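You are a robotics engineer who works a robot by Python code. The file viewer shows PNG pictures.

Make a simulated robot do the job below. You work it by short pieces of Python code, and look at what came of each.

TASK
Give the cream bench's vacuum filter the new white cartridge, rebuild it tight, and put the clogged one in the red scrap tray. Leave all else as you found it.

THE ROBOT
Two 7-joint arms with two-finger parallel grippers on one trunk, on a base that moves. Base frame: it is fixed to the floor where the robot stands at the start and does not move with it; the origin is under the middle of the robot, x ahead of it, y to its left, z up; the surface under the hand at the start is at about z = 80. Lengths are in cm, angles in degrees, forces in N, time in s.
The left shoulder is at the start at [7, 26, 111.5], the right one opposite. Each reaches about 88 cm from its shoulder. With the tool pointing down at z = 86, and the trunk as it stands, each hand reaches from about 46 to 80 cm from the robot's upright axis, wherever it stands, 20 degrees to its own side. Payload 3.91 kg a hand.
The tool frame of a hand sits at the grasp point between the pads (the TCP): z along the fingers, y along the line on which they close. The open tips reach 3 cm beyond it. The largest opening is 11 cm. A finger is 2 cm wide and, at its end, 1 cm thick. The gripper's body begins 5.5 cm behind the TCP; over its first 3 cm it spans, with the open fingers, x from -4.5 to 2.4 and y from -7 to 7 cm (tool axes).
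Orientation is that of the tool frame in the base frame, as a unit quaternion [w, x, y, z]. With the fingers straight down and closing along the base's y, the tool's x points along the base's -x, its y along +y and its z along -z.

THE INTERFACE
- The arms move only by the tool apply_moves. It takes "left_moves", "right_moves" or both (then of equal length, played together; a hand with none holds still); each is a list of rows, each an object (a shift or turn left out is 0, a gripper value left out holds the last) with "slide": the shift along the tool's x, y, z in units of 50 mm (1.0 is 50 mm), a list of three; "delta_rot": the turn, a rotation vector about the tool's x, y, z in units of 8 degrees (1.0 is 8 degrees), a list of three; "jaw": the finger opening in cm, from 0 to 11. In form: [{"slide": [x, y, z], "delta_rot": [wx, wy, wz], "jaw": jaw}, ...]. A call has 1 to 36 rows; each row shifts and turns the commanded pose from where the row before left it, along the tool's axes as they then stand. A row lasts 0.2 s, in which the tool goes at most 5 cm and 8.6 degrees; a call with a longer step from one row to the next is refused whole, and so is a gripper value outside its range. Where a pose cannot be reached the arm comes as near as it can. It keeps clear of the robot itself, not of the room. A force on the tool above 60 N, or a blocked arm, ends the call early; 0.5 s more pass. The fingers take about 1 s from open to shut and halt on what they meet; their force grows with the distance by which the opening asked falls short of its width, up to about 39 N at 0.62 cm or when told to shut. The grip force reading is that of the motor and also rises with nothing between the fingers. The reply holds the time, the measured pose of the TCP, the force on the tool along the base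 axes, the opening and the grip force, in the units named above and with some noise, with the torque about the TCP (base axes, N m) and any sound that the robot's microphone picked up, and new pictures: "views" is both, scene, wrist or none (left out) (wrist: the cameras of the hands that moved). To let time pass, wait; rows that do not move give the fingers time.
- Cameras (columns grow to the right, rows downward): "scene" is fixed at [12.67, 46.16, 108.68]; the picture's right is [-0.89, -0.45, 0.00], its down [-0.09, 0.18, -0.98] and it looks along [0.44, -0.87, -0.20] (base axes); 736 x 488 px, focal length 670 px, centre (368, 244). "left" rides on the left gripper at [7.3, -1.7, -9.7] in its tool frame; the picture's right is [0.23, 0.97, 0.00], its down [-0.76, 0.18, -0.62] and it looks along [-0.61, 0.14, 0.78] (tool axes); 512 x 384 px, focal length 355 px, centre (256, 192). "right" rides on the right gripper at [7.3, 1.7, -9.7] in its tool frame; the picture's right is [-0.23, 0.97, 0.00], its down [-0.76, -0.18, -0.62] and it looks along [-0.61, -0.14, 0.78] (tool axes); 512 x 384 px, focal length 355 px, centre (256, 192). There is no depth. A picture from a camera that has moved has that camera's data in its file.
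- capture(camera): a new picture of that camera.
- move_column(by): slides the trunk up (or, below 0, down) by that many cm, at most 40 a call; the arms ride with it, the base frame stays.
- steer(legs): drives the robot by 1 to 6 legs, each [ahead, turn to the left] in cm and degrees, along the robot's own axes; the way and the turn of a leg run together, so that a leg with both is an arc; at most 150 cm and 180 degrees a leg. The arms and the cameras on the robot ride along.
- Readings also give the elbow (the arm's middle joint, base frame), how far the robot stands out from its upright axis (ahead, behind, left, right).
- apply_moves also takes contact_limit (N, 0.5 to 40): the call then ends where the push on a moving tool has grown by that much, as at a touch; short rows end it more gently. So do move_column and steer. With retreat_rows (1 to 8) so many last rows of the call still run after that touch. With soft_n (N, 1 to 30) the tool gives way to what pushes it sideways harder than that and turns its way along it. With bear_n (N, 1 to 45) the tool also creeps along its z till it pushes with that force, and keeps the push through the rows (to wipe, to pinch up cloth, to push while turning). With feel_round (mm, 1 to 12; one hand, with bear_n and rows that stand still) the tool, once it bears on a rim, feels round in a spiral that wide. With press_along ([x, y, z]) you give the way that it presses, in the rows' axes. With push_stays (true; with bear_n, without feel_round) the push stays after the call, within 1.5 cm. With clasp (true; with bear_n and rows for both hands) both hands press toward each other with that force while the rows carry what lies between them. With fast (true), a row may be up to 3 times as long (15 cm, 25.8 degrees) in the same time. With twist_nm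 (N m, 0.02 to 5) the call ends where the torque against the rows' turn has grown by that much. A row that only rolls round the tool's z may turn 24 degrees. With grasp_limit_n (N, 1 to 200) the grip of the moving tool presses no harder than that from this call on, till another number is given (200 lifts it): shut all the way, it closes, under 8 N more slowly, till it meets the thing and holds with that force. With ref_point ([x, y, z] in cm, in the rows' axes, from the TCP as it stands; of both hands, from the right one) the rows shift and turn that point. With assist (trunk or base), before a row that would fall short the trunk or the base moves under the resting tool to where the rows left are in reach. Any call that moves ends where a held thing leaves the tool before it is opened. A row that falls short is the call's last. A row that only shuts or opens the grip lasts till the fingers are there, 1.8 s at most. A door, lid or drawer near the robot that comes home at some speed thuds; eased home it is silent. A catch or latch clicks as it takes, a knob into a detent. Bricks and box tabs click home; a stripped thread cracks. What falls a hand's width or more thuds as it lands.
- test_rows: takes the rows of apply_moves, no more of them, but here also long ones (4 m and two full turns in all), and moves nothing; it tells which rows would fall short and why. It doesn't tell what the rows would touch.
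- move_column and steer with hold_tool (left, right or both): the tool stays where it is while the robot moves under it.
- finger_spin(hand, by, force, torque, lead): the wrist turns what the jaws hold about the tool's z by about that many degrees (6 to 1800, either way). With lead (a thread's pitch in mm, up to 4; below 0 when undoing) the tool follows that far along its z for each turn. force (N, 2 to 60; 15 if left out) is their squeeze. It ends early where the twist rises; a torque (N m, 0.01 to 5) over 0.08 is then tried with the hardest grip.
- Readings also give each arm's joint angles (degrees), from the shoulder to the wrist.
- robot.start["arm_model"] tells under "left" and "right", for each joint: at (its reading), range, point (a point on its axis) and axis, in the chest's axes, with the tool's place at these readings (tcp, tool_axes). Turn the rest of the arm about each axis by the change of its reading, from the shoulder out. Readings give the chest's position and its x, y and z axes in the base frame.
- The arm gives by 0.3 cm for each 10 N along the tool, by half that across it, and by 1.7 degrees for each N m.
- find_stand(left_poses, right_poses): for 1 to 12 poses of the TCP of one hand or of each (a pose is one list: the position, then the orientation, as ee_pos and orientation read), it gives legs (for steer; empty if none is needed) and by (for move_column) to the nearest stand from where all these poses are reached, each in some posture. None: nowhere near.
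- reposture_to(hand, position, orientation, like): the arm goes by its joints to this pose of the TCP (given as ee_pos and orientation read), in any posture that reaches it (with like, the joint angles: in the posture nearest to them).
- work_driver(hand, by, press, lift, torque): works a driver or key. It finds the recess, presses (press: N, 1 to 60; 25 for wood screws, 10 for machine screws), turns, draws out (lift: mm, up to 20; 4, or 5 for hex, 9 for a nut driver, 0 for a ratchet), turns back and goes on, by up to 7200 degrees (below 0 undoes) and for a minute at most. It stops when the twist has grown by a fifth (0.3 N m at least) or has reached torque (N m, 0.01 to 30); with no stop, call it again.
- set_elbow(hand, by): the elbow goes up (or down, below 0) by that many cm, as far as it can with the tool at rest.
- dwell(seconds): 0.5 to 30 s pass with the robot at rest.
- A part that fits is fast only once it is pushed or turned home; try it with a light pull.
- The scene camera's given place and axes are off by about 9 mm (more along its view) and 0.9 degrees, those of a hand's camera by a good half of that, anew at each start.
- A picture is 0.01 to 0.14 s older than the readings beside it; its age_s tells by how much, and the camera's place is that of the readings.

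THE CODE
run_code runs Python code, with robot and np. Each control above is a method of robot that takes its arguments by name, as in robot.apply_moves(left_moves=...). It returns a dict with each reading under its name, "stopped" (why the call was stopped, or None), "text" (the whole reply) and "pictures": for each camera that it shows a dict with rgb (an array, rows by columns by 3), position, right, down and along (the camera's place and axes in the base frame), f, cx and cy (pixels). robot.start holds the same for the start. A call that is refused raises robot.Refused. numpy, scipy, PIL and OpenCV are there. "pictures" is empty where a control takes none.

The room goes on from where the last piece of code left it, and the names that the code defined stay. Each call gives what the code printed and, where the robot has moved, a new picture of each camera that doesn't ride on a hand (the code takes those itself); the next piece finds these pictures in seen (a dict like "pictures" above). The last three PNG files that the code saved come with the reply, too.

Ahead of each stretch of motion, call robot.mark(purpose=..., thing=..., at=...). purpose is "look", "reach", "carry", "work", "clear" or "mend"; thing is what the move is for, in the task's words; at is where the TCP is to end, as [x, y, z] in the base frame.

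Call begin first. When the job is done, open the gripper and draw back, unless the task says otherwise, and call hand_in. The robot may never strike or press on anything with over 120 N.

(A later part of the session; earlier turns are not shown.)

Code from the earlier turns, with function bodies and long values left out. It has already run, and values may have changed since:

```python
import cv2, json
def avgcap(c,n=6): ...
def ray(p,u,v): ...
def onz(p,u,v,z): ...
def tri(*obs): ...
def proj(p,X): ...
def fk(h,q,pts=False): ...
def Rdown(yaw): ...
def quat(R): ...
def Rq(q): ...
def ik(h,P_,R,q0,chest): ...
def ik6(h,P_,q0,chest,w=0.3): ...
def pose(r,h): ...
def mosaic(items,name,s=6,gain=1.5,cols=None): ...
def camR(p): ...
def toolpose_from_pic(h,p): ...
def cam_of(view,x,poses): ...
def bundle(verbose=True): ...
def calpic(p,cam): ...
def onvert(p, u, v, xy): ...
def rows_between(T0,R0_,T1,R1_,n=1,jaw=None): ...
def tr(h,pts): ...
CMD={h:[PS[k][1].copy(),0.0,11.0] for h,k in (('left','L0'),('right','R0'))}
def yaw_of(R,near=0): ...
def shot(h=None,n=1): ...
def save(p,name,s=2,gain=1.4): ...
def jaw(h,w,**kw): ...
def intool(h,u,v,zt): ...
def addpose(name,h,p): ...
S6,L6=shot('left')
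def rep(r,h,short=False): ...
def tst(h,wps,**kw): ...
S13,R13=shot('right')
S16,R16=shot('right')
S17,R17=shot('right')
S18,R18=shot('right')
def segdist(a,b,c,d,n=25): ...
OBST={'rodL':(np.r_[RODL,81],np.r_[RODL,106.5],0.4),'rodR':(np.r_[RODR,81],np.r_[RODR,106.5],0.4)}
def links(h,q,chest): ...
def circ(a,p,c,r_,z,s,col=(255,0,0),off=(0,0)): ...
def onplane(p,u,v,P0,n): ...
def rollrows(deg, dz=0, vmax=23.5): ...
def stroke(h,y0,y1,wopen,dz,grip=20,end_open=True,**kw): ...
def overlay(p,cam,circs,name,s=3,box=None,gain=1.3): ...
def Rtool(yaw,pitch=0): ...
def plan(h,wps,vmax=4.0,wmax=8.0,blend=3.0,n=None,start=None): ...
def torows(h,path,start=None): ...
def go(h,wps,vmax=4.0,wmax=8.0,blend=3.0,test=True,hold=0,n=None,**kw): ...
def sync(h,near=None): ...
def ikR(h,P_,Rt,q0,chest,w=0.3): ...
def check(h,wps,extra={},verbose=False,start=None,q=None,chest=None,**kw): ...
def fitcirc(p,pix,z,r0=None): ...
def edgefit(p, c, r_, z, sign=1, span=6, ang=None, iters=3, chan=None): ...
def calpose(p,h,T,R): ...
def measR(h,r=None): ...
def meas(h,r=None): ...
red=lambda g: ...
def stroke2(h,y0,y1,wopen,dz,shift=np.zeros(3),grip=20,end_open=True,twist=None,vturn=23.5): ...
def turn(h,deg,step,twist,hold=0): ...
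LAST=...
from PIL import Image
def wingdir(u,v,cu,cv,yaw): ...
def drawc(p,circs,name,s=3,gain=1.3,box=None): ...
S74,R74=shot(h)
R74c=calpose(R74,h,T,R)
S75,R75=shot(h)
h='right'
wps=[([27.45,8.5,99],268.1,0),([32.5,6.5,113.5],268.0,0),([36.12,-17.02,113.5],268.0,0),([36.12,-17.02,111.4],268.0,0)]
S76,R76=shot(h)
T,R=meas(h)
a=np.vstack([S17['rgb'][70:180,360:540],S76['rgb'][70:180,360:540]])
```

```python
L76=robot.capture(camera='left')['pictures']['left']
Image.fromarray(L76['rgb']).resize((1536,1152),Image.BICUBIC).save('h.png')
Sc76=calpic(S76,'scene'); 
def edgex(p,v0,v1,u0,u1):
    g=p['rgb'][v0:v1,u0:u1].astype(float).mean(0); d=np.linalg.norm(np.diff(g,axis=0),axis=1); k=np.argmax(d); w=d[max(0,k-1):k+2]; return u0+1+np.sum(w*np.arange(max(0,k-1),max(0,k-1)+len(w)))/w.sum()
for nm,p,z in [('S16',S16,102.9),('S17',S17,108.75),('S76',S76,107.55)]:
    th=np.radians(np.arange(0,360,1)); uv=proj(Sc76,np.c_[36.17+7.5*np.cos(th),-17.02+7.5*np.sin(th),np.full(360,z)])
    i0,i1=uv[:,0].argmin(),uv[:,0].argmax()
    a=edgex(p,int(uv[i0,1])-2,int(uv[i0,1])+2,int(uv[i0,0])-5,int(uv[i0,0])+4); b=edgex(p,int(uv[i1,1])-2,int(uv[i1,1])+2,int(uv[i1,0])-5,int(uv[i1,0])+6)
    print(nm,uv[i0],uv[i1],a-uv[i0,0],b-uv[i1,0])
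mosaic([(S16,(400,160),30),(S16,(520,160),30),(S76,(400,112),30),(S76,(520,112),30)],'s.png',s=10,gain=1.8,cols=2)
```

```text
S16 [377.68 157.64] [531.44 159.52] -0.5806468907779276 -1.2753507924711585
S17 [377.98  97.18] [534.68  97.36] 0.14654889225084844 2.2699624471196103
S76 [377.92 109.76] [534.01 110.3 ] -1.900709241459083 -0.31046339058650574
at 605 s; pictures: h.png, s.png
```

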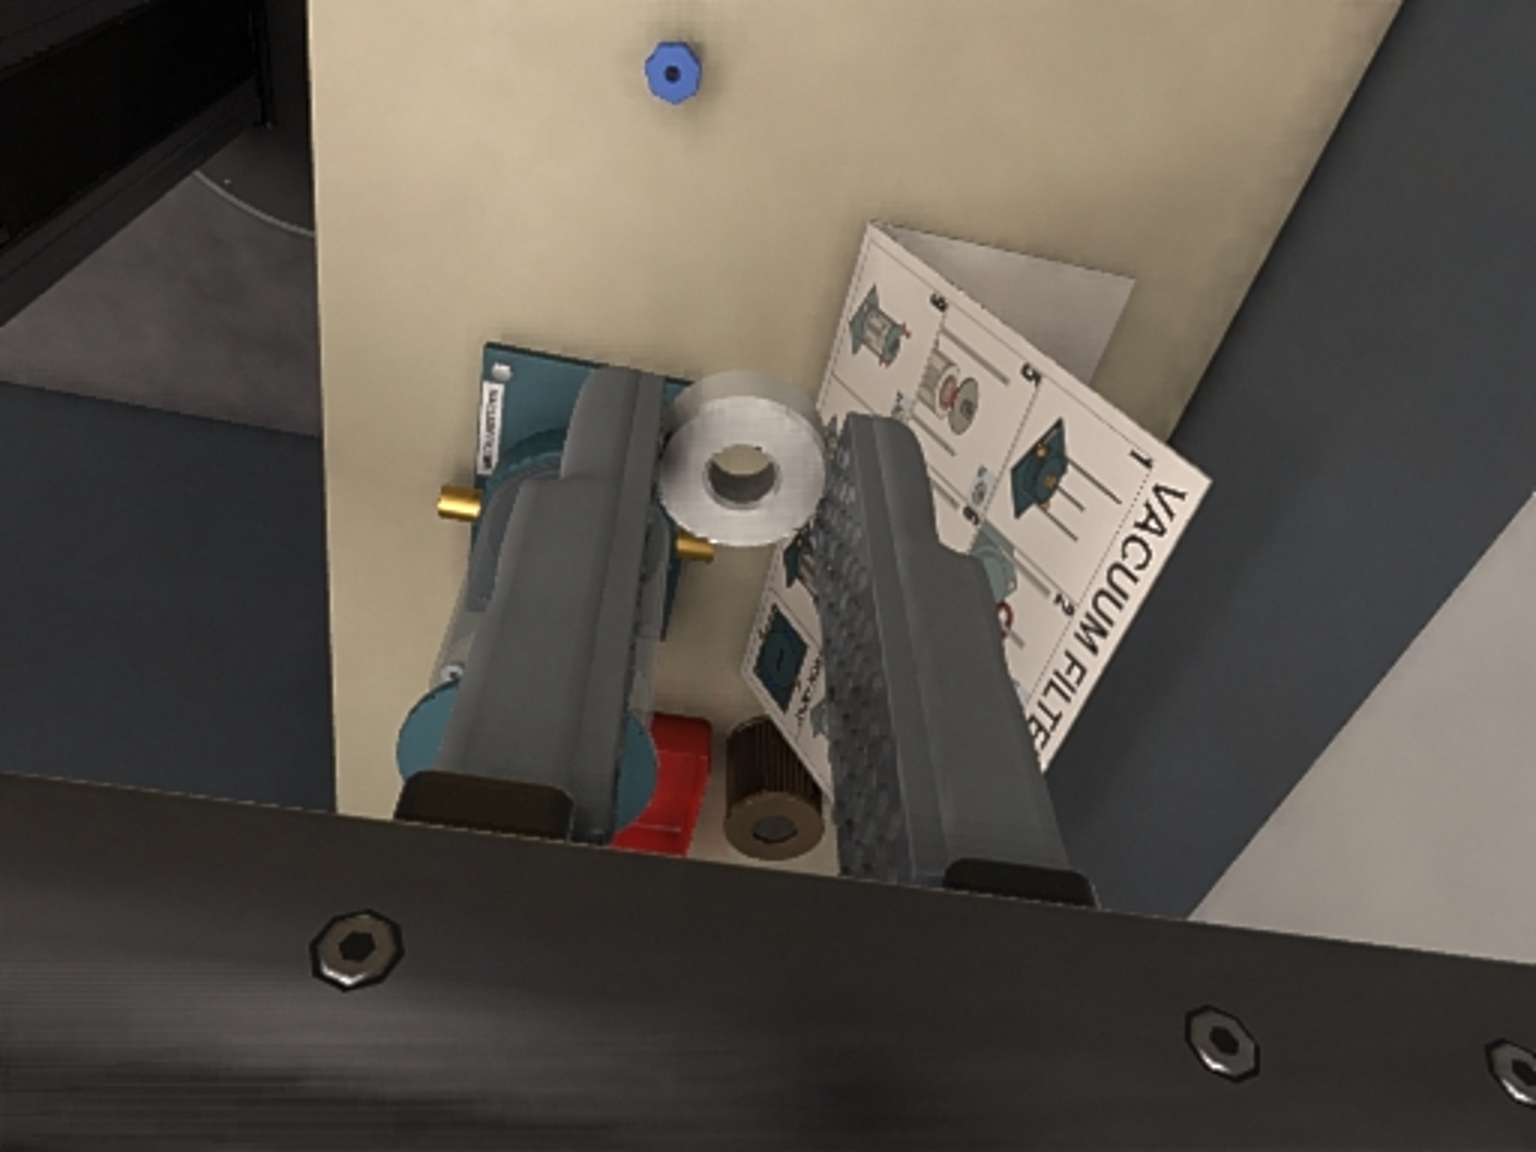

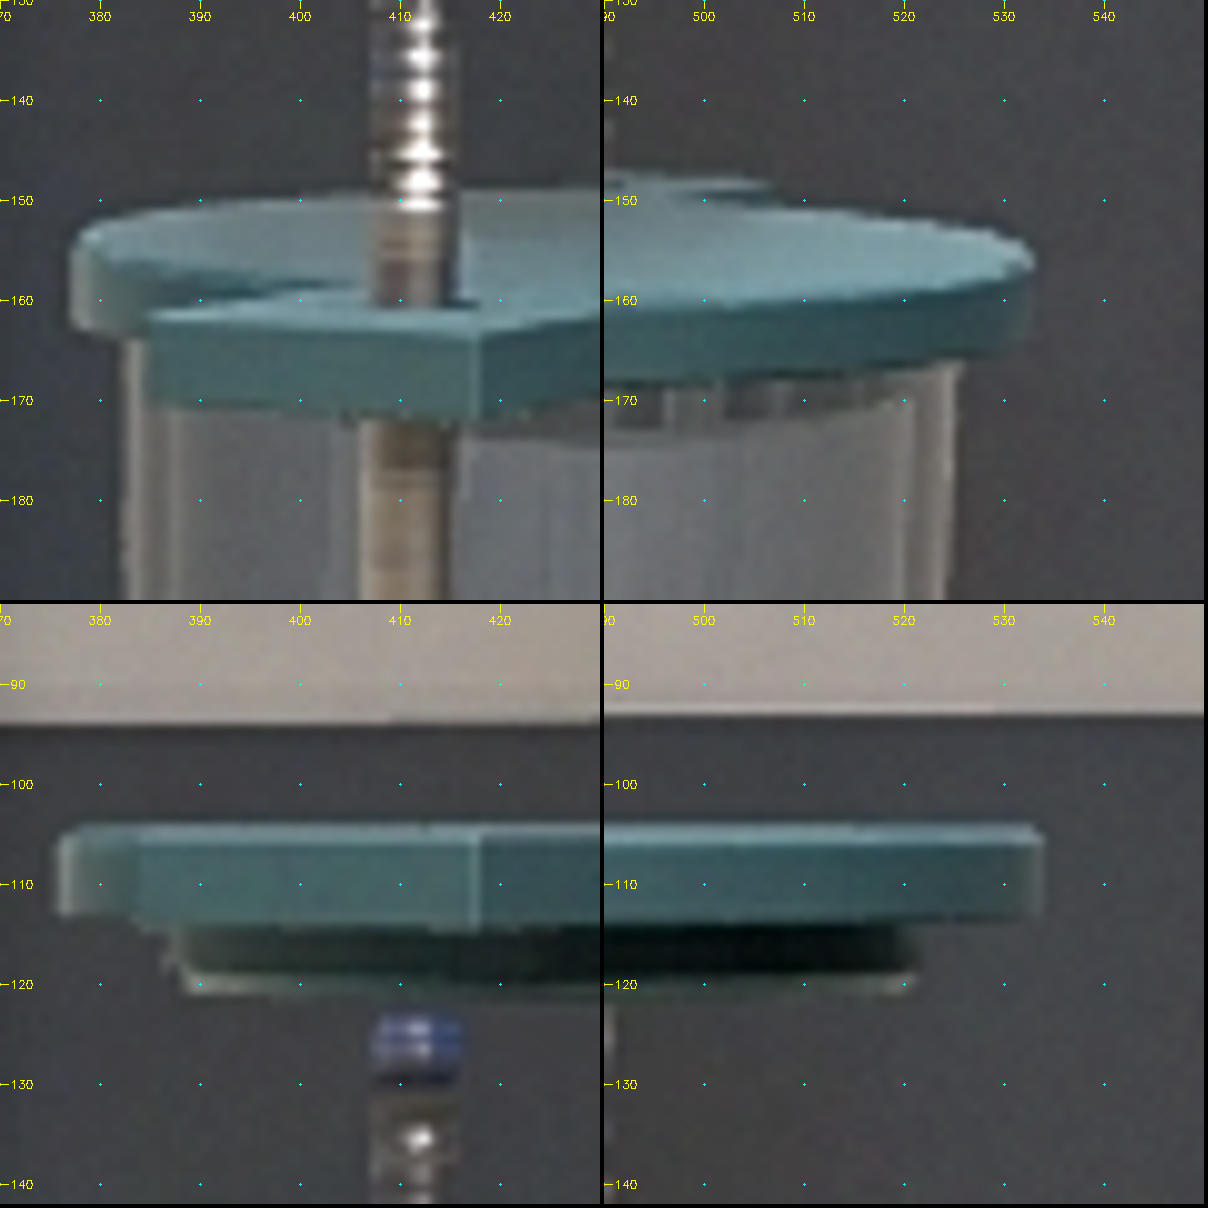

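```python
h='right'
CMD[h][0]=np.array([36.18,-16.80,111.48]); CMD[h][1]=268.15
r=go(h,[([36.11,-16.98,111.15],267.95,0),([36.11,-16.98,106.4],267.95,0)],vmax=0.35,blend=0.1,contact_limit=8)
S77,R77=shot(h)
T,R=meas(h); print(T)
a=np.vstack([S16['rgb'][100:200,360:540],S77['rgb'][100:200,360:540]])
Image.fromarray(np.clip(a*1.8,0,255).astype(np.uint8)).resize((1260,1400),Image.BICUBIC).save('s.png')
```

```text
t=608.7 right pos[ 36.14 -17.01 106.66] fk[ 36.2  -16.95 106.86] cmd[ 36.11 -16.98 106.4 ] yaw 267.9 tilt[0. 0.] F[0.1, -0.1, -6.3] M[0.0, 0.02, 0.0] w=1.56 gf=38.5 q=[94.3, 21.7, -116.0, 132.5, -68.9, -13.1, -70.3] chest=[0.15, -0.0, 140.92] stop=stopped in row 17 (right hand): the force on the tool changed by as much as was asked; the commanded pose now lies on the row's line, as far along as the tool got
    ["right joints allow a turn about the tool's z of: [240.0, -100.0]", "stopped in row 17 (right hand): the force on the tool changed by as much as was asked; the commanded pose now lies on the row's line, as far along as the tool got"]
    elbow [43.41, -37.42, 141.92] out [50.1, 28.4, 52.5, 45.1]
sync right [ 36.19 -17.05 106.77] 267.8 [-0.06  0.04 -0.  ]
[ 36.19 -17.05 106.77]
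at 609 s; pictures: scene, s.png
```

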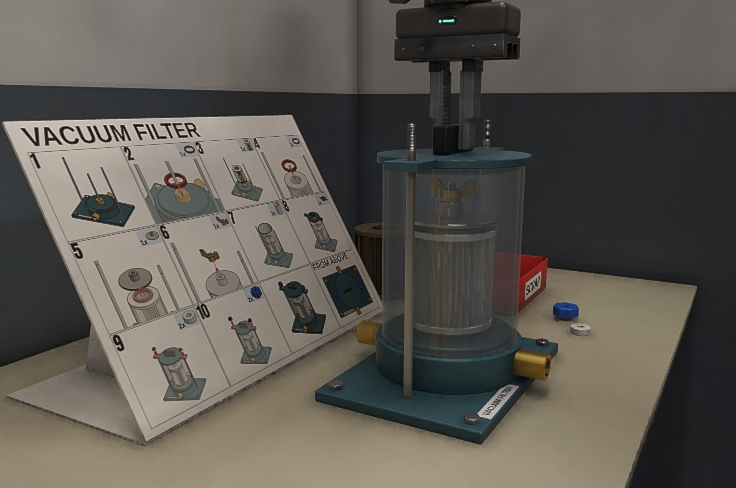

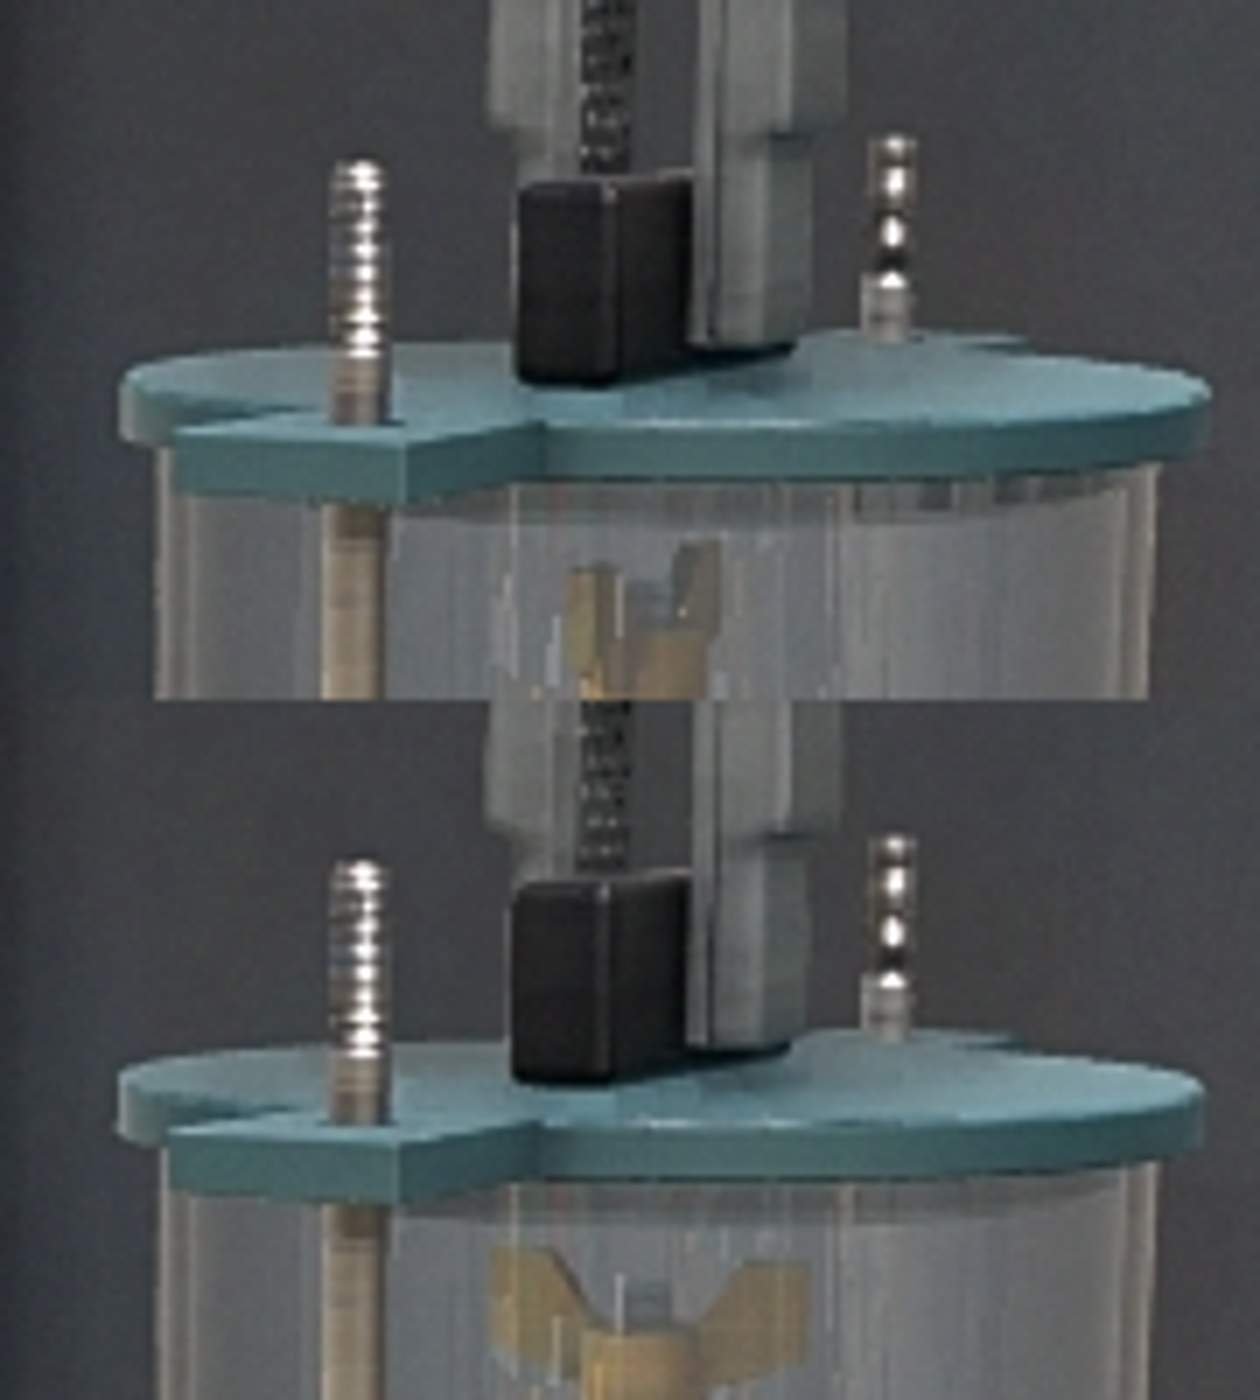

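```python
h='right'
robot.mark(purpose='clear',thing='lid',at=[36.1,-17.05,111.5])
jaw(h,4.2)
OBST['tube']=(np.array([36.17,-17.02,85.]),np.array([36.17,-17.02,97.5]),7.5)
wps=[([36.1,-17.05,112.0],267.8,4.2),([32.0,-36.5,111.0],267.7,4.2),([26.22,-37.41,96],267.7,4.2),([26.22,-37.41,86.2],267.7,4.2)]
check(h,wps+[([26.22,-37.41,83.2],267.7,4.2)],blend=[2.5,4,4,1])
print(tst(h,wps))
sync('left',268)
wl=[([36.6,5.0,116],268.2,0),([36.59,-7.57,112.0],268.2,0),([36.59,-7.57,106.66],268.2,0)]
check('left',wl); print(tst('left',wl))
wl2=wl+[([36.59,-7.57,112.0],268.2,4),([39.02,10,110],268,4),([39.02,15.97,95],268,4),([39.02,15.97,83.59],268,4)]
check('left',wl2,verbose=False); print(tst('left',wl2))
```

```text
t=609.2 right pos[ 36.05 -17.09 106.81] fk[ 35.95 -16.93 106.75] cmd[ 36.19 -17.05 106.77] yaw 267.7 tilt[0. 0.] F[-0.6, -0.1, -0.4] M[-0.01, 0.02, 0.04] w=4.17 gf=0.1 q=[94.2, 21.7, -116.0, 132.6, -68.9, -13.2, -70.2] chest=[-0.03, 0.03, 140.83] stop=None
    ['left_mean force: [-0.01, -0.06, 0.02]', 'right_mean force: [0.28, -0.05, -1.61]', "right joints allow a turn about the tool's z of: [240.0, -100.0]"]
    elbow [43.24, -37.49, 142.09] out [50.0, 28.4, 52.6, 45.0]
elbow y min -59.2 joint margin 0 err 0.04 end q [  28.   60.  -81.  109.  -49.  -40. -147.] {('cam', 'rodR'): (4.8, [27.0, -37.0, 99.0])}
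every row is in reach
sync left [ 41.7   25.17 140.32] 268.2 [-0.02 -0.19  0.  ]
elbow y min 0 joint margin 7 err 0.01 end q [  95.  -16. -112.  100.  -66.    1.  113.] {('body', 'rodL'): (4.6, [37.0, -8.0, 107.0])}
left hand would fall short: row 7 (row 7: the arm would meet the other arm; short by 2.0 cm and 0.0 degrees; the last pose is in reach with the trunk moved by -5.0 cm; with assist the robot looks for a place from which the rows are in reach)
elbow y min 0 joint margin 7 err 0.01 end q [  58.   22. -107.   91.  -61.  -30.   64.] {}
every row is in reach
at 609 s; pictures: scene
```

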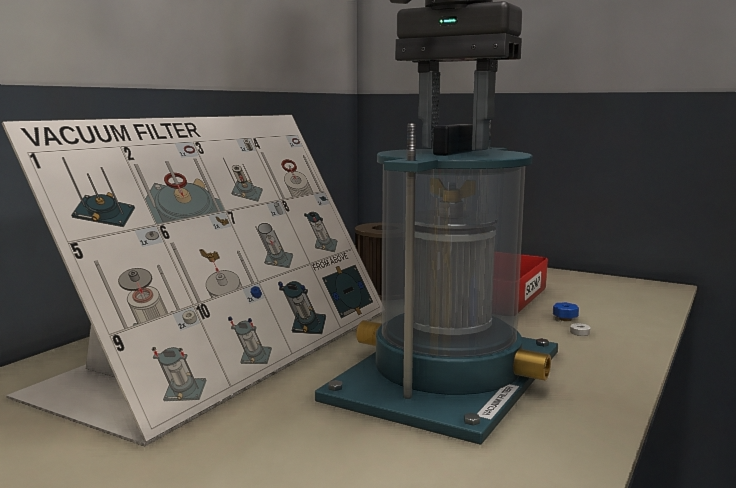

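```python
print([ (j['range']) for j in robot.start['arm_model']['right']['joints']] if 'joints' in robot.start['arm_model']['right'] else robot.start['arm_model']['right'])
def elbowpath(h,wps,**kw):
    path=plan(h,wps,**kw); q=np.array(LAST[h+'_joint angles'],float); chest=np.array(LAST['chest position'])
    for w in path:
        q,e,mg=ikR(h,w[:3],Rtool(w[3],w[5]),q,chest); L=links(h,q,chest)
        print(np.round(w[:4]),np.round(q),round(e,2),np.round(L['elbow'][0],1))
elbowpath('right',wps+[([26.22,-37.41,83.2],267.7,4.2)],blend=[2.5,4,4,1])
for nm in ['S9','S10','S11','S12','S13','S14','S15']: print(nm, globals()[nm].keys())
```

```text
{'at': [-9.04, 124.0, 8.77, 118.71, -70.68, 28.01, 128.99], 'range': [[-66.0, 170.0], [-23.0, 147.0], [-147.0, 147.0], [2.0, 144.0], [-84.0, 84.0], [-115.0, 115.0], [-172.0, 172.0]], 'point': [[6.99, -18.75, 0.01], [6.99, -25.99, 0.02], [7.98, -35.4, 6.29], [13.4, -57.09, 20.82], [34.41, -48.24, 15.51], [36.7, -51.07, 8.66], [36.7, -51.07, 3.16]], 'axis': [[0.0, -1.0, 0.0003], [-0.9876, 0.0, 0.157], [0.0878, -0.8289, 0.5524], [-0.0219, 0.5528, 0.833], [0.5553, -0.6861, 0.4699], [0.7773, 0.6291, 0.0], [0.0002, -0.0003, -1.0]], 'slides': [False, False, False, False, False, False, False], 'tcp': [36.71, -51.08, -10.34], 'tool_axes': [[-1.0, 0.0001, -0.0002], [0.0001, 1.0, -0.0003], [0.0002, -0.0003, -1.0]]}
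[ 36. -17. 108. 268.] [ 100.   20. -121.  134.  -63.  -11.  -70.] 0.0 [ 43.1 -36.6 145.5]
[ 36. -17. 111. 268.] [ 104.   21. -120.  136.  -63.   -8.  -68.] 0.01 [ 42.5 -36.9 148.3]
[ 35. -21. 112. 268.] [ 107.   27. -122.  140.  -63.   -8.  -71.] 0.01 [ 40.9 -40.6 149.4]
[ 35. -25. 112. 268.] [ 107.   34. -124.  143.  -64.   -9.  -76.] 0.01 [ 38.8 -45.  148.8]
[ 34. -28. 111. 268.] [ 108.   42. -125.  144.  -65.  -11.  -82.] 0.01 [ 35.9 -49.4 148.1]
[ 33. -32. 111. 268.] [ 111.   49. -131.  144.  -64.  -11.  -91.] 0.04 [ 32.3 -53.2 148.4]
[ 32. -36. 110. 268.] [ 106.   59. -126.  143.  -70.  -13.  -99.] 0.01 [ 28.  -57.3 145. ]
[ 30. -37. 106. 268.] [  97.   63. -124.  142.  -69.  -19. -103.] 0.01 [ 26.7 -58.4 141.4]
[ 29. -37. 103. 268.] [  85.   64. -119.  139.  -68.  -26. -107.] 0.01 [ 25.8 -58.8 137.8]
[ 27. -37.  99. 268.] [  73.   65. -113.  135.  -66.  -32. -113.] 0.01 [ 24.2 -59.1 134.3]
[ 26. -37.  95. 268.] [  60.   66. -105.  130.  -62.  -36. -121.] 0.0 [ 22.4 -59.2 130.9]
[ 26. -37.  91. 268.] [  48.   65.  -97.  124.  -58.  -38. -129.] 0.0 [ 20.8 -58.8 127.8]
[ 26. -37.  87. 268.] [  37.   62.  -88.  116.  -54.  -40. -138.] 0.0 [ 19.2 -58.1 124.7]
[ 26. -37.  85. 268.] [  30.   61.  -83.  111.  -51.  -40. -144.] 0.0 [ 18.  -57.4 122.7]
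[ 26. -37.  83. 268.] [  28.   60.  -81.  109.  -49.  -40. -147.] 0.0 [ 17.5 -57.  121.7]
S9 dict_keys(['position', 'right', 'down', 'along', 'f', 'cx', 'cy', 'age_s', 'rgb'])
S10 dict_keys(['position', 'right', 'down', 'along', 'f', 'cx', 'cy', 'age_s', 'rgb'])
S11 dict_keys(['position', 'right', 'down', 'along', 'f', 'cx', 'cy', 'age_s', 'rgb'])
S12 dict_keys(['position', 'right', 'down', 'along', 'f', 'cx', 'cy', 'age_s', 'rgb'])
S13 dict_keys(['position', 'right', 'down', 'along', 'f', 'cx', 'cy', 'age_s', 'rgb'])
S14 dict_keys(['position', 'right', 'down', 'along', 'f', 'cx', 'cy', 'age_s', 'rgb'])
S15 dict_keys(['position', 'right', 'down', 'along', 'f', 'cx', 'cy', 'age_s', 'rgb'])
at 609 s; pictures: none, as the robot has not moved
```

```python
h='right'
sync(h)
robot.mark(purpose='reach',thing='right white spacer',at=[26.22,-37.41,83.2])
wps=[([36.1,-17.05,111.5],267.8,4.2),([34.5,-36.5,110.5],267.7,4.2),([26.22,-37.41,94],267.7,4.2),([26.22,-37.41,85.6],267.7,4.2)]
check(h,wps,blend=[2.0,4,4])
r=go(h,wps,blend=[2.0,4,4])
S78,R78=shot(h)
T,R=meas(h); print(T)
R78c=calpose(R78,h,T,R)
f=edgefit(R78c,(26.22,-37.41),1.2,80.85,sign=1,chan=lambda g:g[...,2],span=5); print(f)
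drawc(R78c,[((26.22,-37.41,80.85,1.2),(255,0,0)),((26.22,-37.41,80.85,0.52),(255,0,0)),((29.08,-41.97,82.0,1.65),(255,0,0))],'h.png',s=4,box=(120,40,400,290),gain=1)
```

```text
sync right [ 36.01 -17.05 106.77] 267.7 [-0.04  0.02 -0.  ]
elbow y min -59.0 joint margin 3 err 0.01 end q [  33.   61.  -85.  113.  -52.  -40. -141.] {('cam', 'rodR'): (3.8, [29.0, -37.0, 100.0])}
t=612.6 right pos[ 26.19 -37.46  85.59] fk[ 26.22 -37.56  85.65] cmd[ 26.22 -37.41  85.6 ] yaw 267.9 tilt[-0.08 -0.08] F[-0.8, 0.6, -1.0] M[0.01, 0.01, 0.04] w=4.17 gf=0.1 q=[57.9, 57.9, -121.7, 114.3, -37.3, -36.8, -134.7] chest=[-0.02, -0.08, 140.78] stop=None
    ["right joints allow a turn about the tool's z of: [310.0, -40.0]"]
    elbow [24.92, -57.07, 127.51] out [47.4, 28.4, 52.5, 64.7]
[ 26.25 -37.54  85.61]
(array([ 26.28, -37.36,   1.19]), 72, np.float64(0.008397332204913344))
at 613 s; pictures: scene, h.png
```

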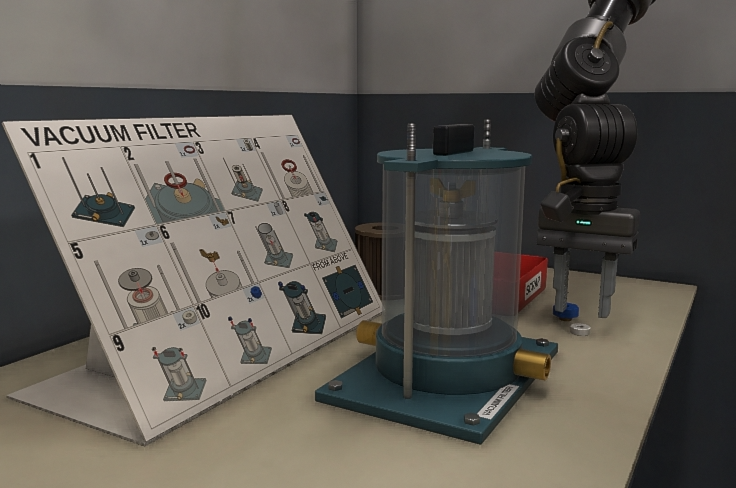

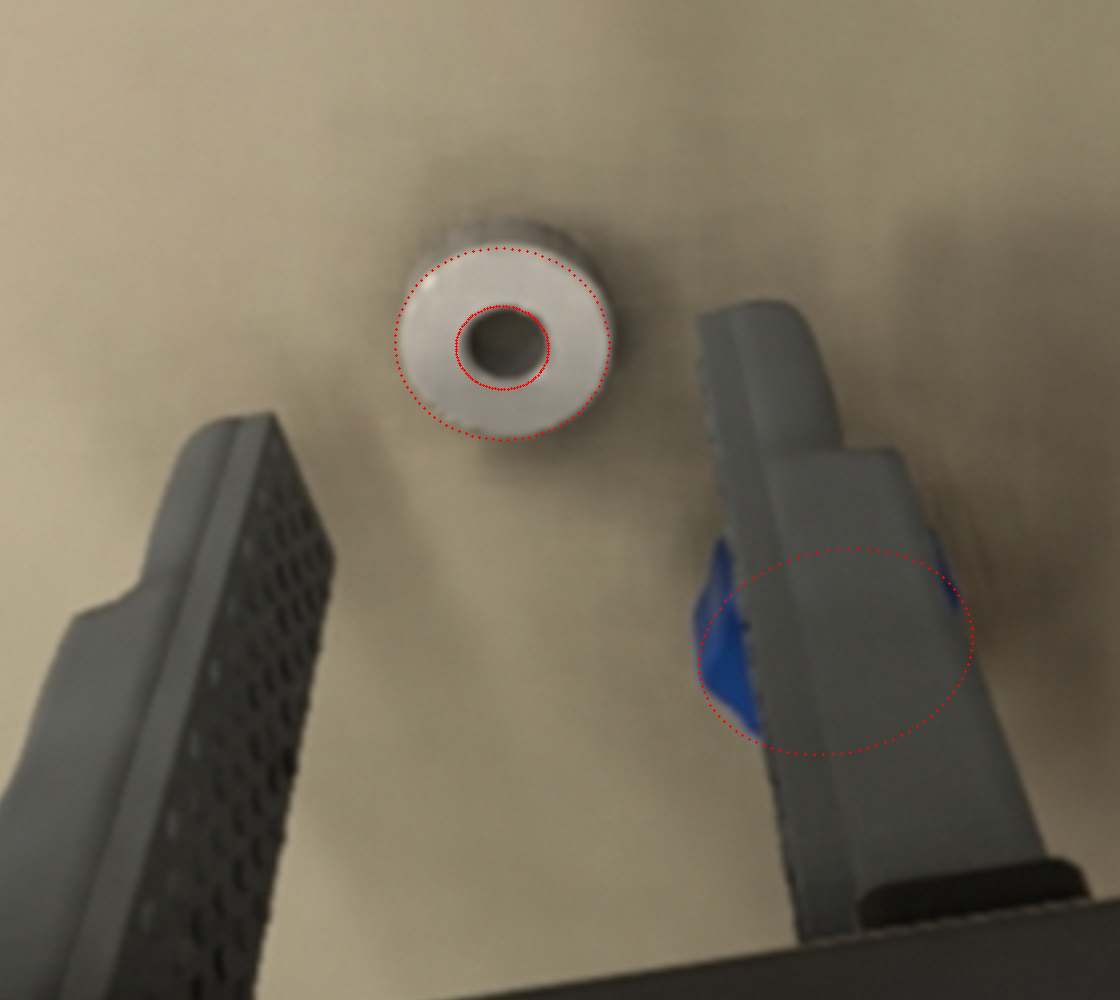

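```python
h='right'
CMD[h][0]=T.copy()
r=go(h,[([f[0][0],f[0][1],83.19],267.7,3.6)],vmax=1.5)
r=jaw(h,0.0,grasp_limit_n=15)
S79,R79=shot(h)
def spacer_in_tool(p,h,zt,c0=(0,0)):
    pc=calpose(p,h,np.array([0,0,zt]),Rdown(268.0))
    return edgefit(pc,c0,0.5,0,sign=-1,span=3), edgefit(pc,c0,1.2,0,sign=1,span=3,ang=np.r_[np.arange(-140,-40,4)])
print('right now',spacer_in_tool(R79,'right',2.35),'orig',spacer_in_tool(R13,'right',2.35))
h='left'
robot.mark(purpose='carry',thing='left white spacer',at=[36.59,-7.6,106.66])
wl=[([37.5,3.0,121],268.2,0),([36.59,-7.57,115.0],268.2,0),([36.59,-7.57,110.3],268.2,0)]
check(h,wl,blend=[8,3]); 
r=go(h,wl,blend=[8,3],grasp_limit_n=15)
S80,L80=shot(h)
T,R=meas(h); print(T)
print('left now',spacer_in_tool(L80,'left',2.46),'orig',spacer_in_tool(L6,'left',2.46))
mosaic([(L6,(250,160),50),(L80,(250,160),50),(S6,(412,130),50),(S80,(412,130),50)],'h.png',s=7,gain=1.3,cols=2)
```

```text
t=613.7 right pos[ 26.33 -37.3   83.07] fk[ 26.25 -37.17  83.17] cmd[ 26.28 -37.36  83.19] yaw 267.9 tilt[-0.08 -0.08] F[0.4, 0.0, -0.4] M[0.02, -0.01, -0.02] w=3.54 gf=0.1 q=[55.5, 55.3, -122.9, 109.8, -32.9, -36.0, -136.8] chest=[0.06, 0.03, 140.83] stop=None
    ["right joints allow a turn about the tool's z of: [320.0, -40.0]"]
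    elbow [25.66, -55.51, 126.12] out [47.4, 28.4, 52.5, 63.7]
t=614.8 right pos[ 26.22 -37.25  83.12] fk[ 26.27 -37.32  83.21] cmd[ 26.28 -37.36  83.19] yaw 267.7 tilt[-0.08 -0.08] F[0.6, 0.0, -0.1] M[-0.02, -0.01, 0.03] w=2.31 gf=12.9 q=[55.6, 55.4, -122.9, 109.8, -33.1, -36.0, -136.8] chest=[0.05, 0.02, 140.83] stop=None
    ['left_mean force: [0.08, 0.0, -0.11]', 'right_mean force: [-0.13, 0.23, 0.4]', "right joints allow a turn about the tool's z of: [320.0, -40.0]"]
    elbow [25.45, -55.61, 125.97] out [47.4, 28.4, 52.5, 63.8]
right now ((array([-0.02, -0.07,  0.45]), 72, np.float64(0.005077818834040793)), (array([-0.02, -0.01,  1.24]), 23, np.float64(0.008157146968373885))) orig ((array([-0.01, -0.06,  0.52]), 58, np.float64(0.010400814522356028)), (array([0.  , 0.  , 1.21]), 22, np.float64(0.01725643845161451)))
elbow y min 0 joint margin 8 err 0.01 end q [ 101.  -15. -111.  103.  -65.    5.  116.] {}
t=618.1 left pos[ 36.59  -7.76 110.17] fk[ 36.73  -7.63 110.22] cmd[ 36.59  -7.57 110.3 ] yaw 268.2 tilt[ 0.24 -0.08] F[-0.1, -0.5, -0.2] M[0.0, -0.05, 0.02] w=2.33 gf=14.0 q=[105.5, -17.3, -115.8, 103.9, -57.2, 7.2, 118.1] chest=[0.07, 0.01, 140.85] stop=None
    ["left joints allow a turn about the tool's z of: [100.0, -60.0]"]
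    elbow [41.41, 12.26, 148.73] out [49.2, 28.4, 33.1, 63.8]
[ 36.75  -7.72 110.14]
left now ((array([ 0.  , -0.01,  0.47]), 69, np.float64(0.011034372531154468)), (array([ 0.01, -0.13,  1.11]), 25, np.float64(0.01094182471570937))) orig ((array([-0.01, -0.07,  0.53]), 58, np.float64(0.006380485924758095)), (array([-0.  ,  0.09,  1.28]), 18, np.float64(0.014143098972138057)))
at 618 s; pictures: scene, h.png
```

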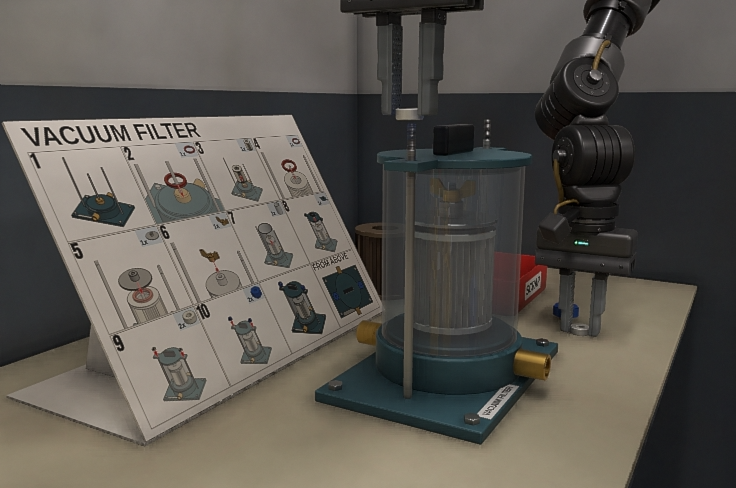

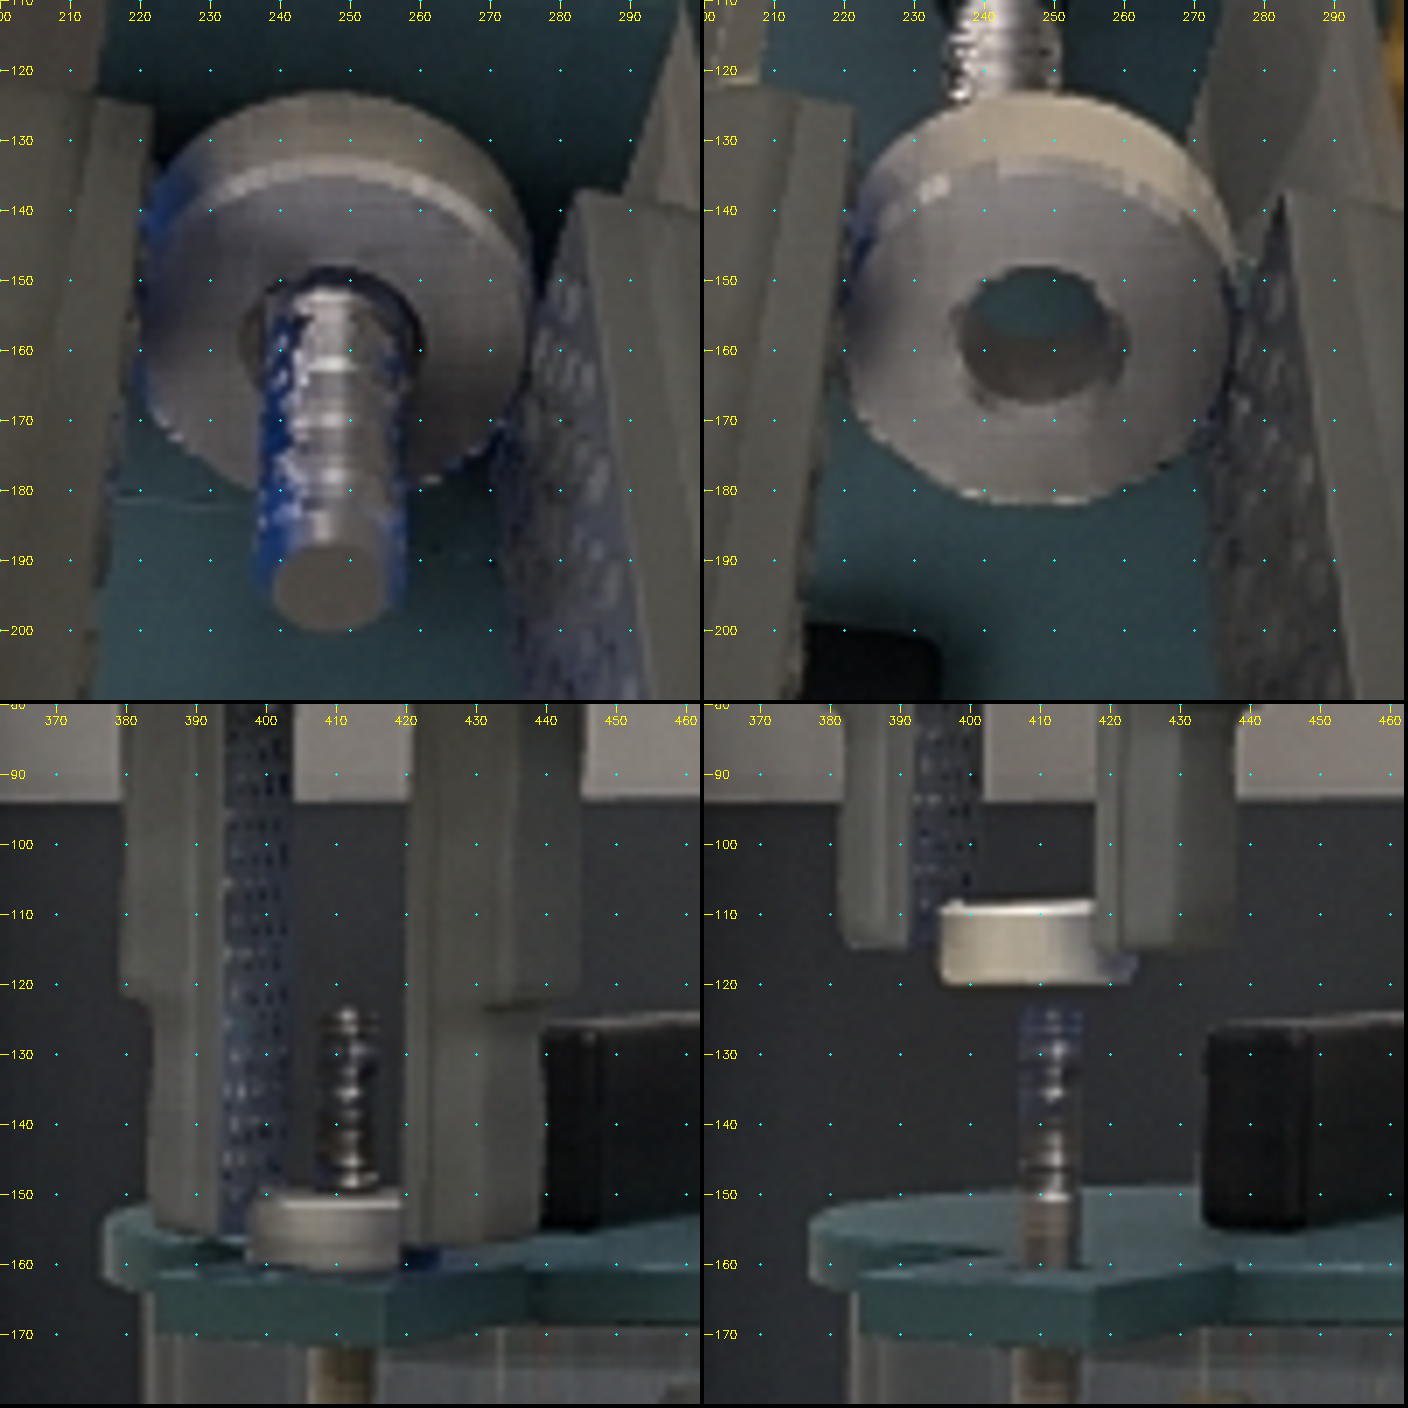

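```python
L80c=calpose(L80,'left',T,R)
def drawrod(pc,xy,z0,z1,name,box,s=8,gain=1.6,extra=[]):
    a=np.array(Image.fromarray(np.clip(pc['rgb'][box[1]:box[3],box[0]:box[2]]*gain,0,255).astype(np.uint8)).resize(((box[2]-box[0])*s,(box[3]-box[1])*s),Image.BICUBIC))
    for (cx,cy,z,r_),col in [((xy[0],xy[1],z0,0.4),(255,0,0)),((xy[0],xy[1],z0,0.52),(0,255,0)),((xy[0],xy[1],z1,0.4),(255,0,0))]+extra:
        for t in np.radians(np.arange(0,360,15)):
            u,v=proj(pc,np.array([cx+r_*np.cos(t),cy+r_*np.sin(t),z])); cv2.circle(a,(int((u-box[0])*s),int((v-box[1])*s)),1,col,-1)
    for k in range((box[0]+9)//10*10,box[2],10): cv2.putText(a,str(k),((k-box[0])*s-12,12),0,0.4,(255,255,0),1); cv2.line(a,((k-box[0])*s,14),((k-box[0])*s,22),(255,255,0),1)
    for k in range((box[1]+9)//10*10,box[3],10): cv2.putText(a,str(k),(10,(k-box[1])*s+4),0,0.4,(255,255,0),1); cv2.line(a,(0,(k-box[1])*s),(8,(k-box[1])*s),(255,255,0),1)
    Image.fromarray(a).save(name)
drawrod(L80c,(36.57,-7.65),103.32,106.45,'h.png',(190,60,310,190))
print(T,R)
```

```text
[ 36.75  -7.72 110.14] [[ 0.03  1.    0.  ]
 [ 1.   -0.03 -0.  ]
 [-0.    0.   -1.  ]]
at 618 s; pictures: h.png
```

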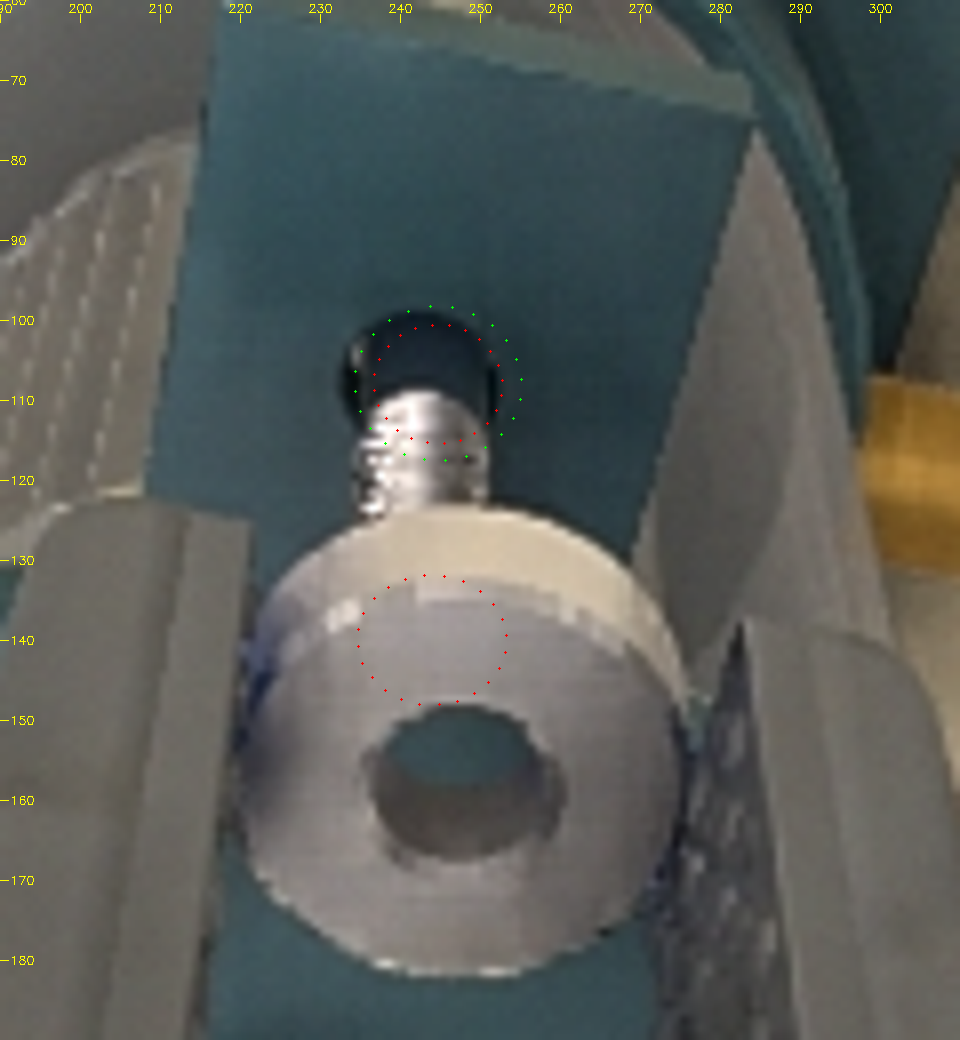

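```python
h='left'
CMD[h][0]=T.copy()
tgt=T[:2]+[-0.23,0.10]
r=go(h,[([tgt[0],tgt[1],110.0],268.2,0),([tgt[0],tgt[1],106.45],268.2,0)],vmax=0.35,blend=0.08,contact_limit=4)
S81,L81=shot(h)
T,R=meas(h); print(T)
mosaic([(L6,(250,160),50),(L81,(250,160),50),(S6,(412,130),50),(S81,(412,130),50)],'h.png',s=7,gain=1.3,cols=2)
```

```text
t=620.6 left pos[ 36.39  -7.62 107.97] fk[ 36.37  -7.56 108.02] cmd[ 36.52  -7.62 106.45] yaw 268.2 tilt[ 0.32 -0.01] F[0.1, -0.3, -0.2] M[0.01, -0.01, 0.04] w=2.33 gf=14.1 q=[102.0, -17.7, -117.0, 102.9, -57.8, 4.5, 117.4] chest=[0.02, -0.02, 140.88] stop=stopped in row 10 (left hand): the force on the tool changed by as much as was asked; the commanded pose now lies on the row's line, as far along as the tool got
    ["left joints allow a turn about the tool's z of: [110.0, -60.0]", "stopped in row 10 (left hand): the force on the tool changed by as much as was asked; the commanded pose now lies on the row's line, as far along as the tool got"]
    elbow [41.72, 11.91, 146.62] out [49.4, 28.4, 33.1, 63.8]
sync left [ 36.46  -7.6  108.  ] 268.2 [-0.01 -0.23  0.  ]
[ 36.46  -7.6  108.  ]
at 621 s; pictures: scene, h.png
```

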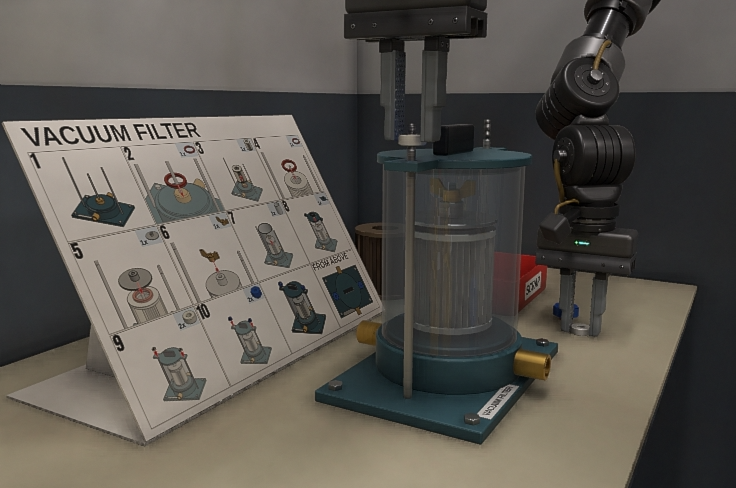

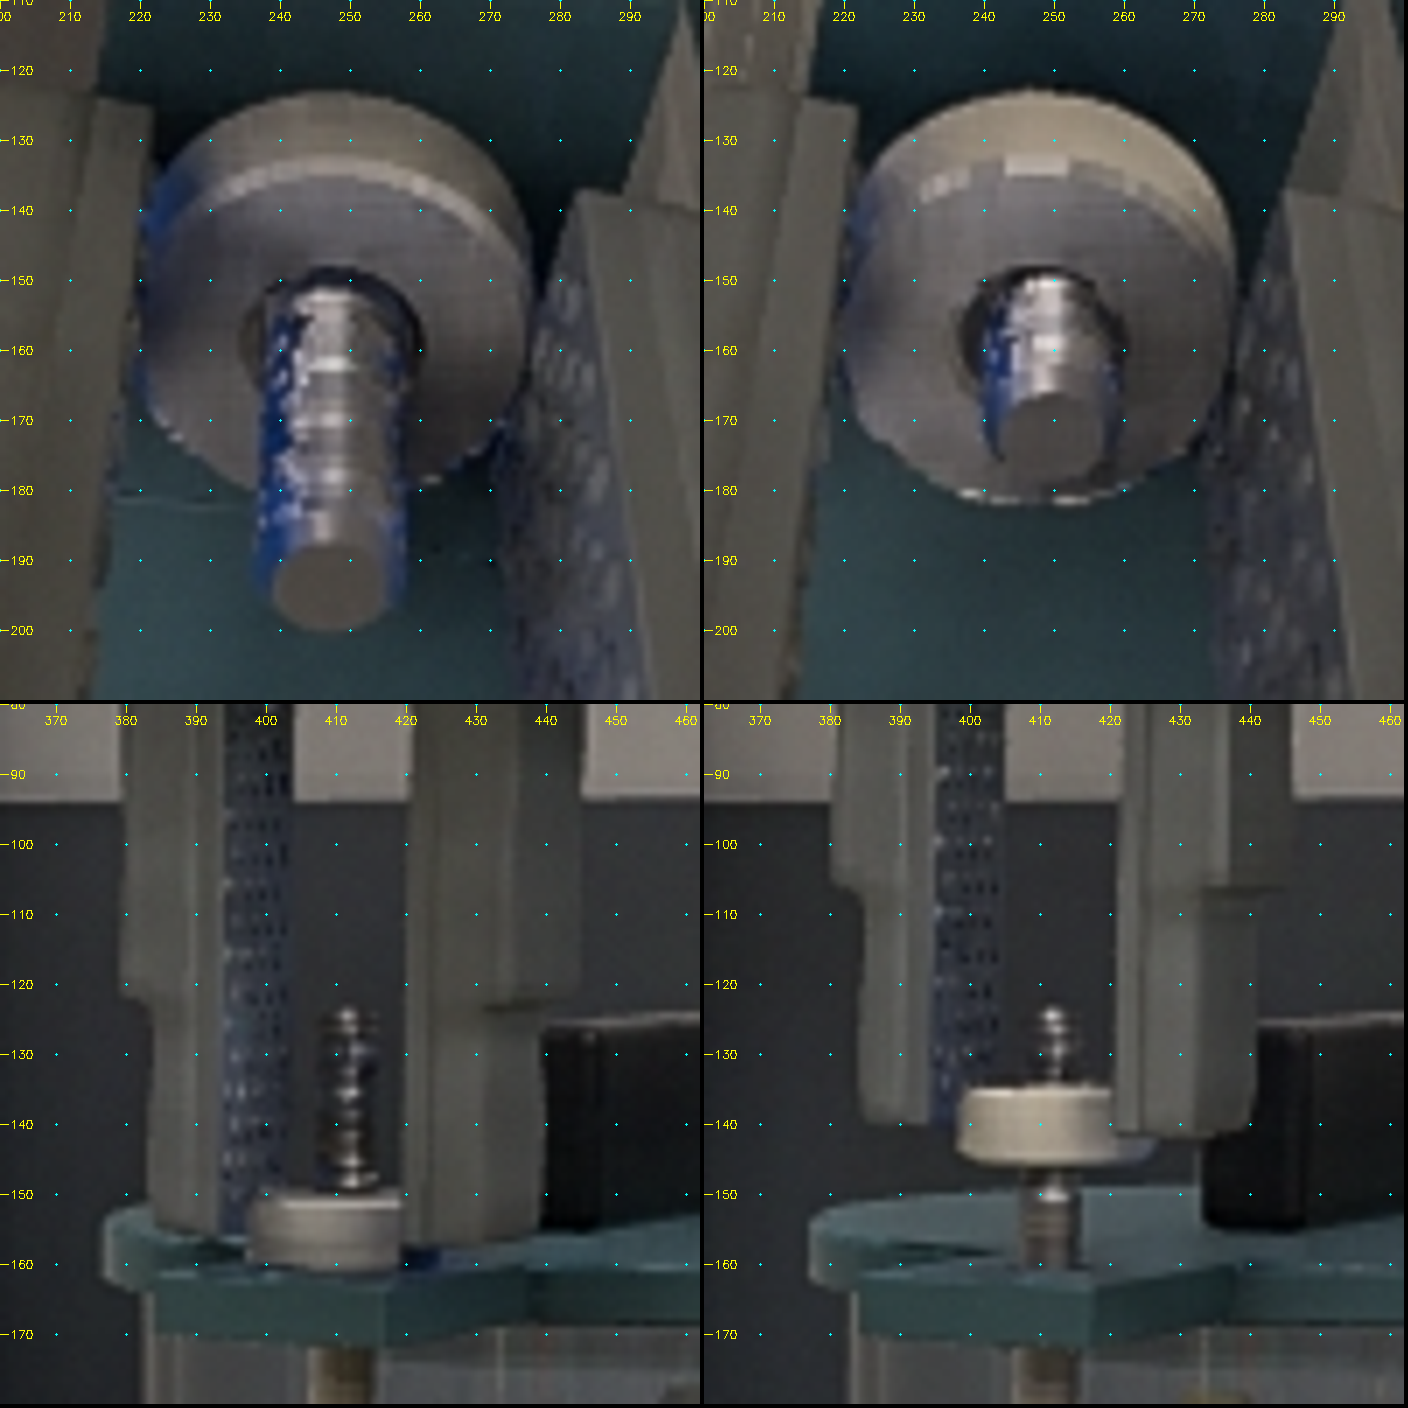

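```python
h='left'
tgt=T[:2]+[0.06,0.04]
r=go(h,[([tgt[0],tgt[1],107.9],268.2,0),([tgt[0],tgt[1],106.45],268.2,0)],vmax=0.3,blend=0.05,contact_limit=6)
S82,L82=shot(h)
T,R=meas(h); print(T)
mosaic([(L6,(250,160),50),(L82,(250,160),50),(S6,(412,130),50),(S82,(412,130),50)],'h.png',s=7,gain=1.3,cols=2)
```

```text
t=622.4 left pos[ 36.56  -7.58 106.58] fk[ 36.56  -7.62 106.58] cmd[ 36.52  -7.56 106.45] yaw 268.1 tilt[ 0.16 -0.16] F[0.1, -0.6, 1.7] M[0.0, -0.03, -0.01] w=2.33 gf=14.2 q=[98.4, -16.9, -115.8, 101.3, -60.8, 2.4, 115.3] chest=[-0.02, -0.1, 140.64] stop=None
    ["left joints allow a turn about the tool's z of: [290.0, -60.0]"]
    elbow [42.28, 12.04, 144.91] out [49.7, 28.4, 33.1, 63.8]
[ 36.61  -7.62 106.6 ]
at 622 s; pictures: scene, h.png
```

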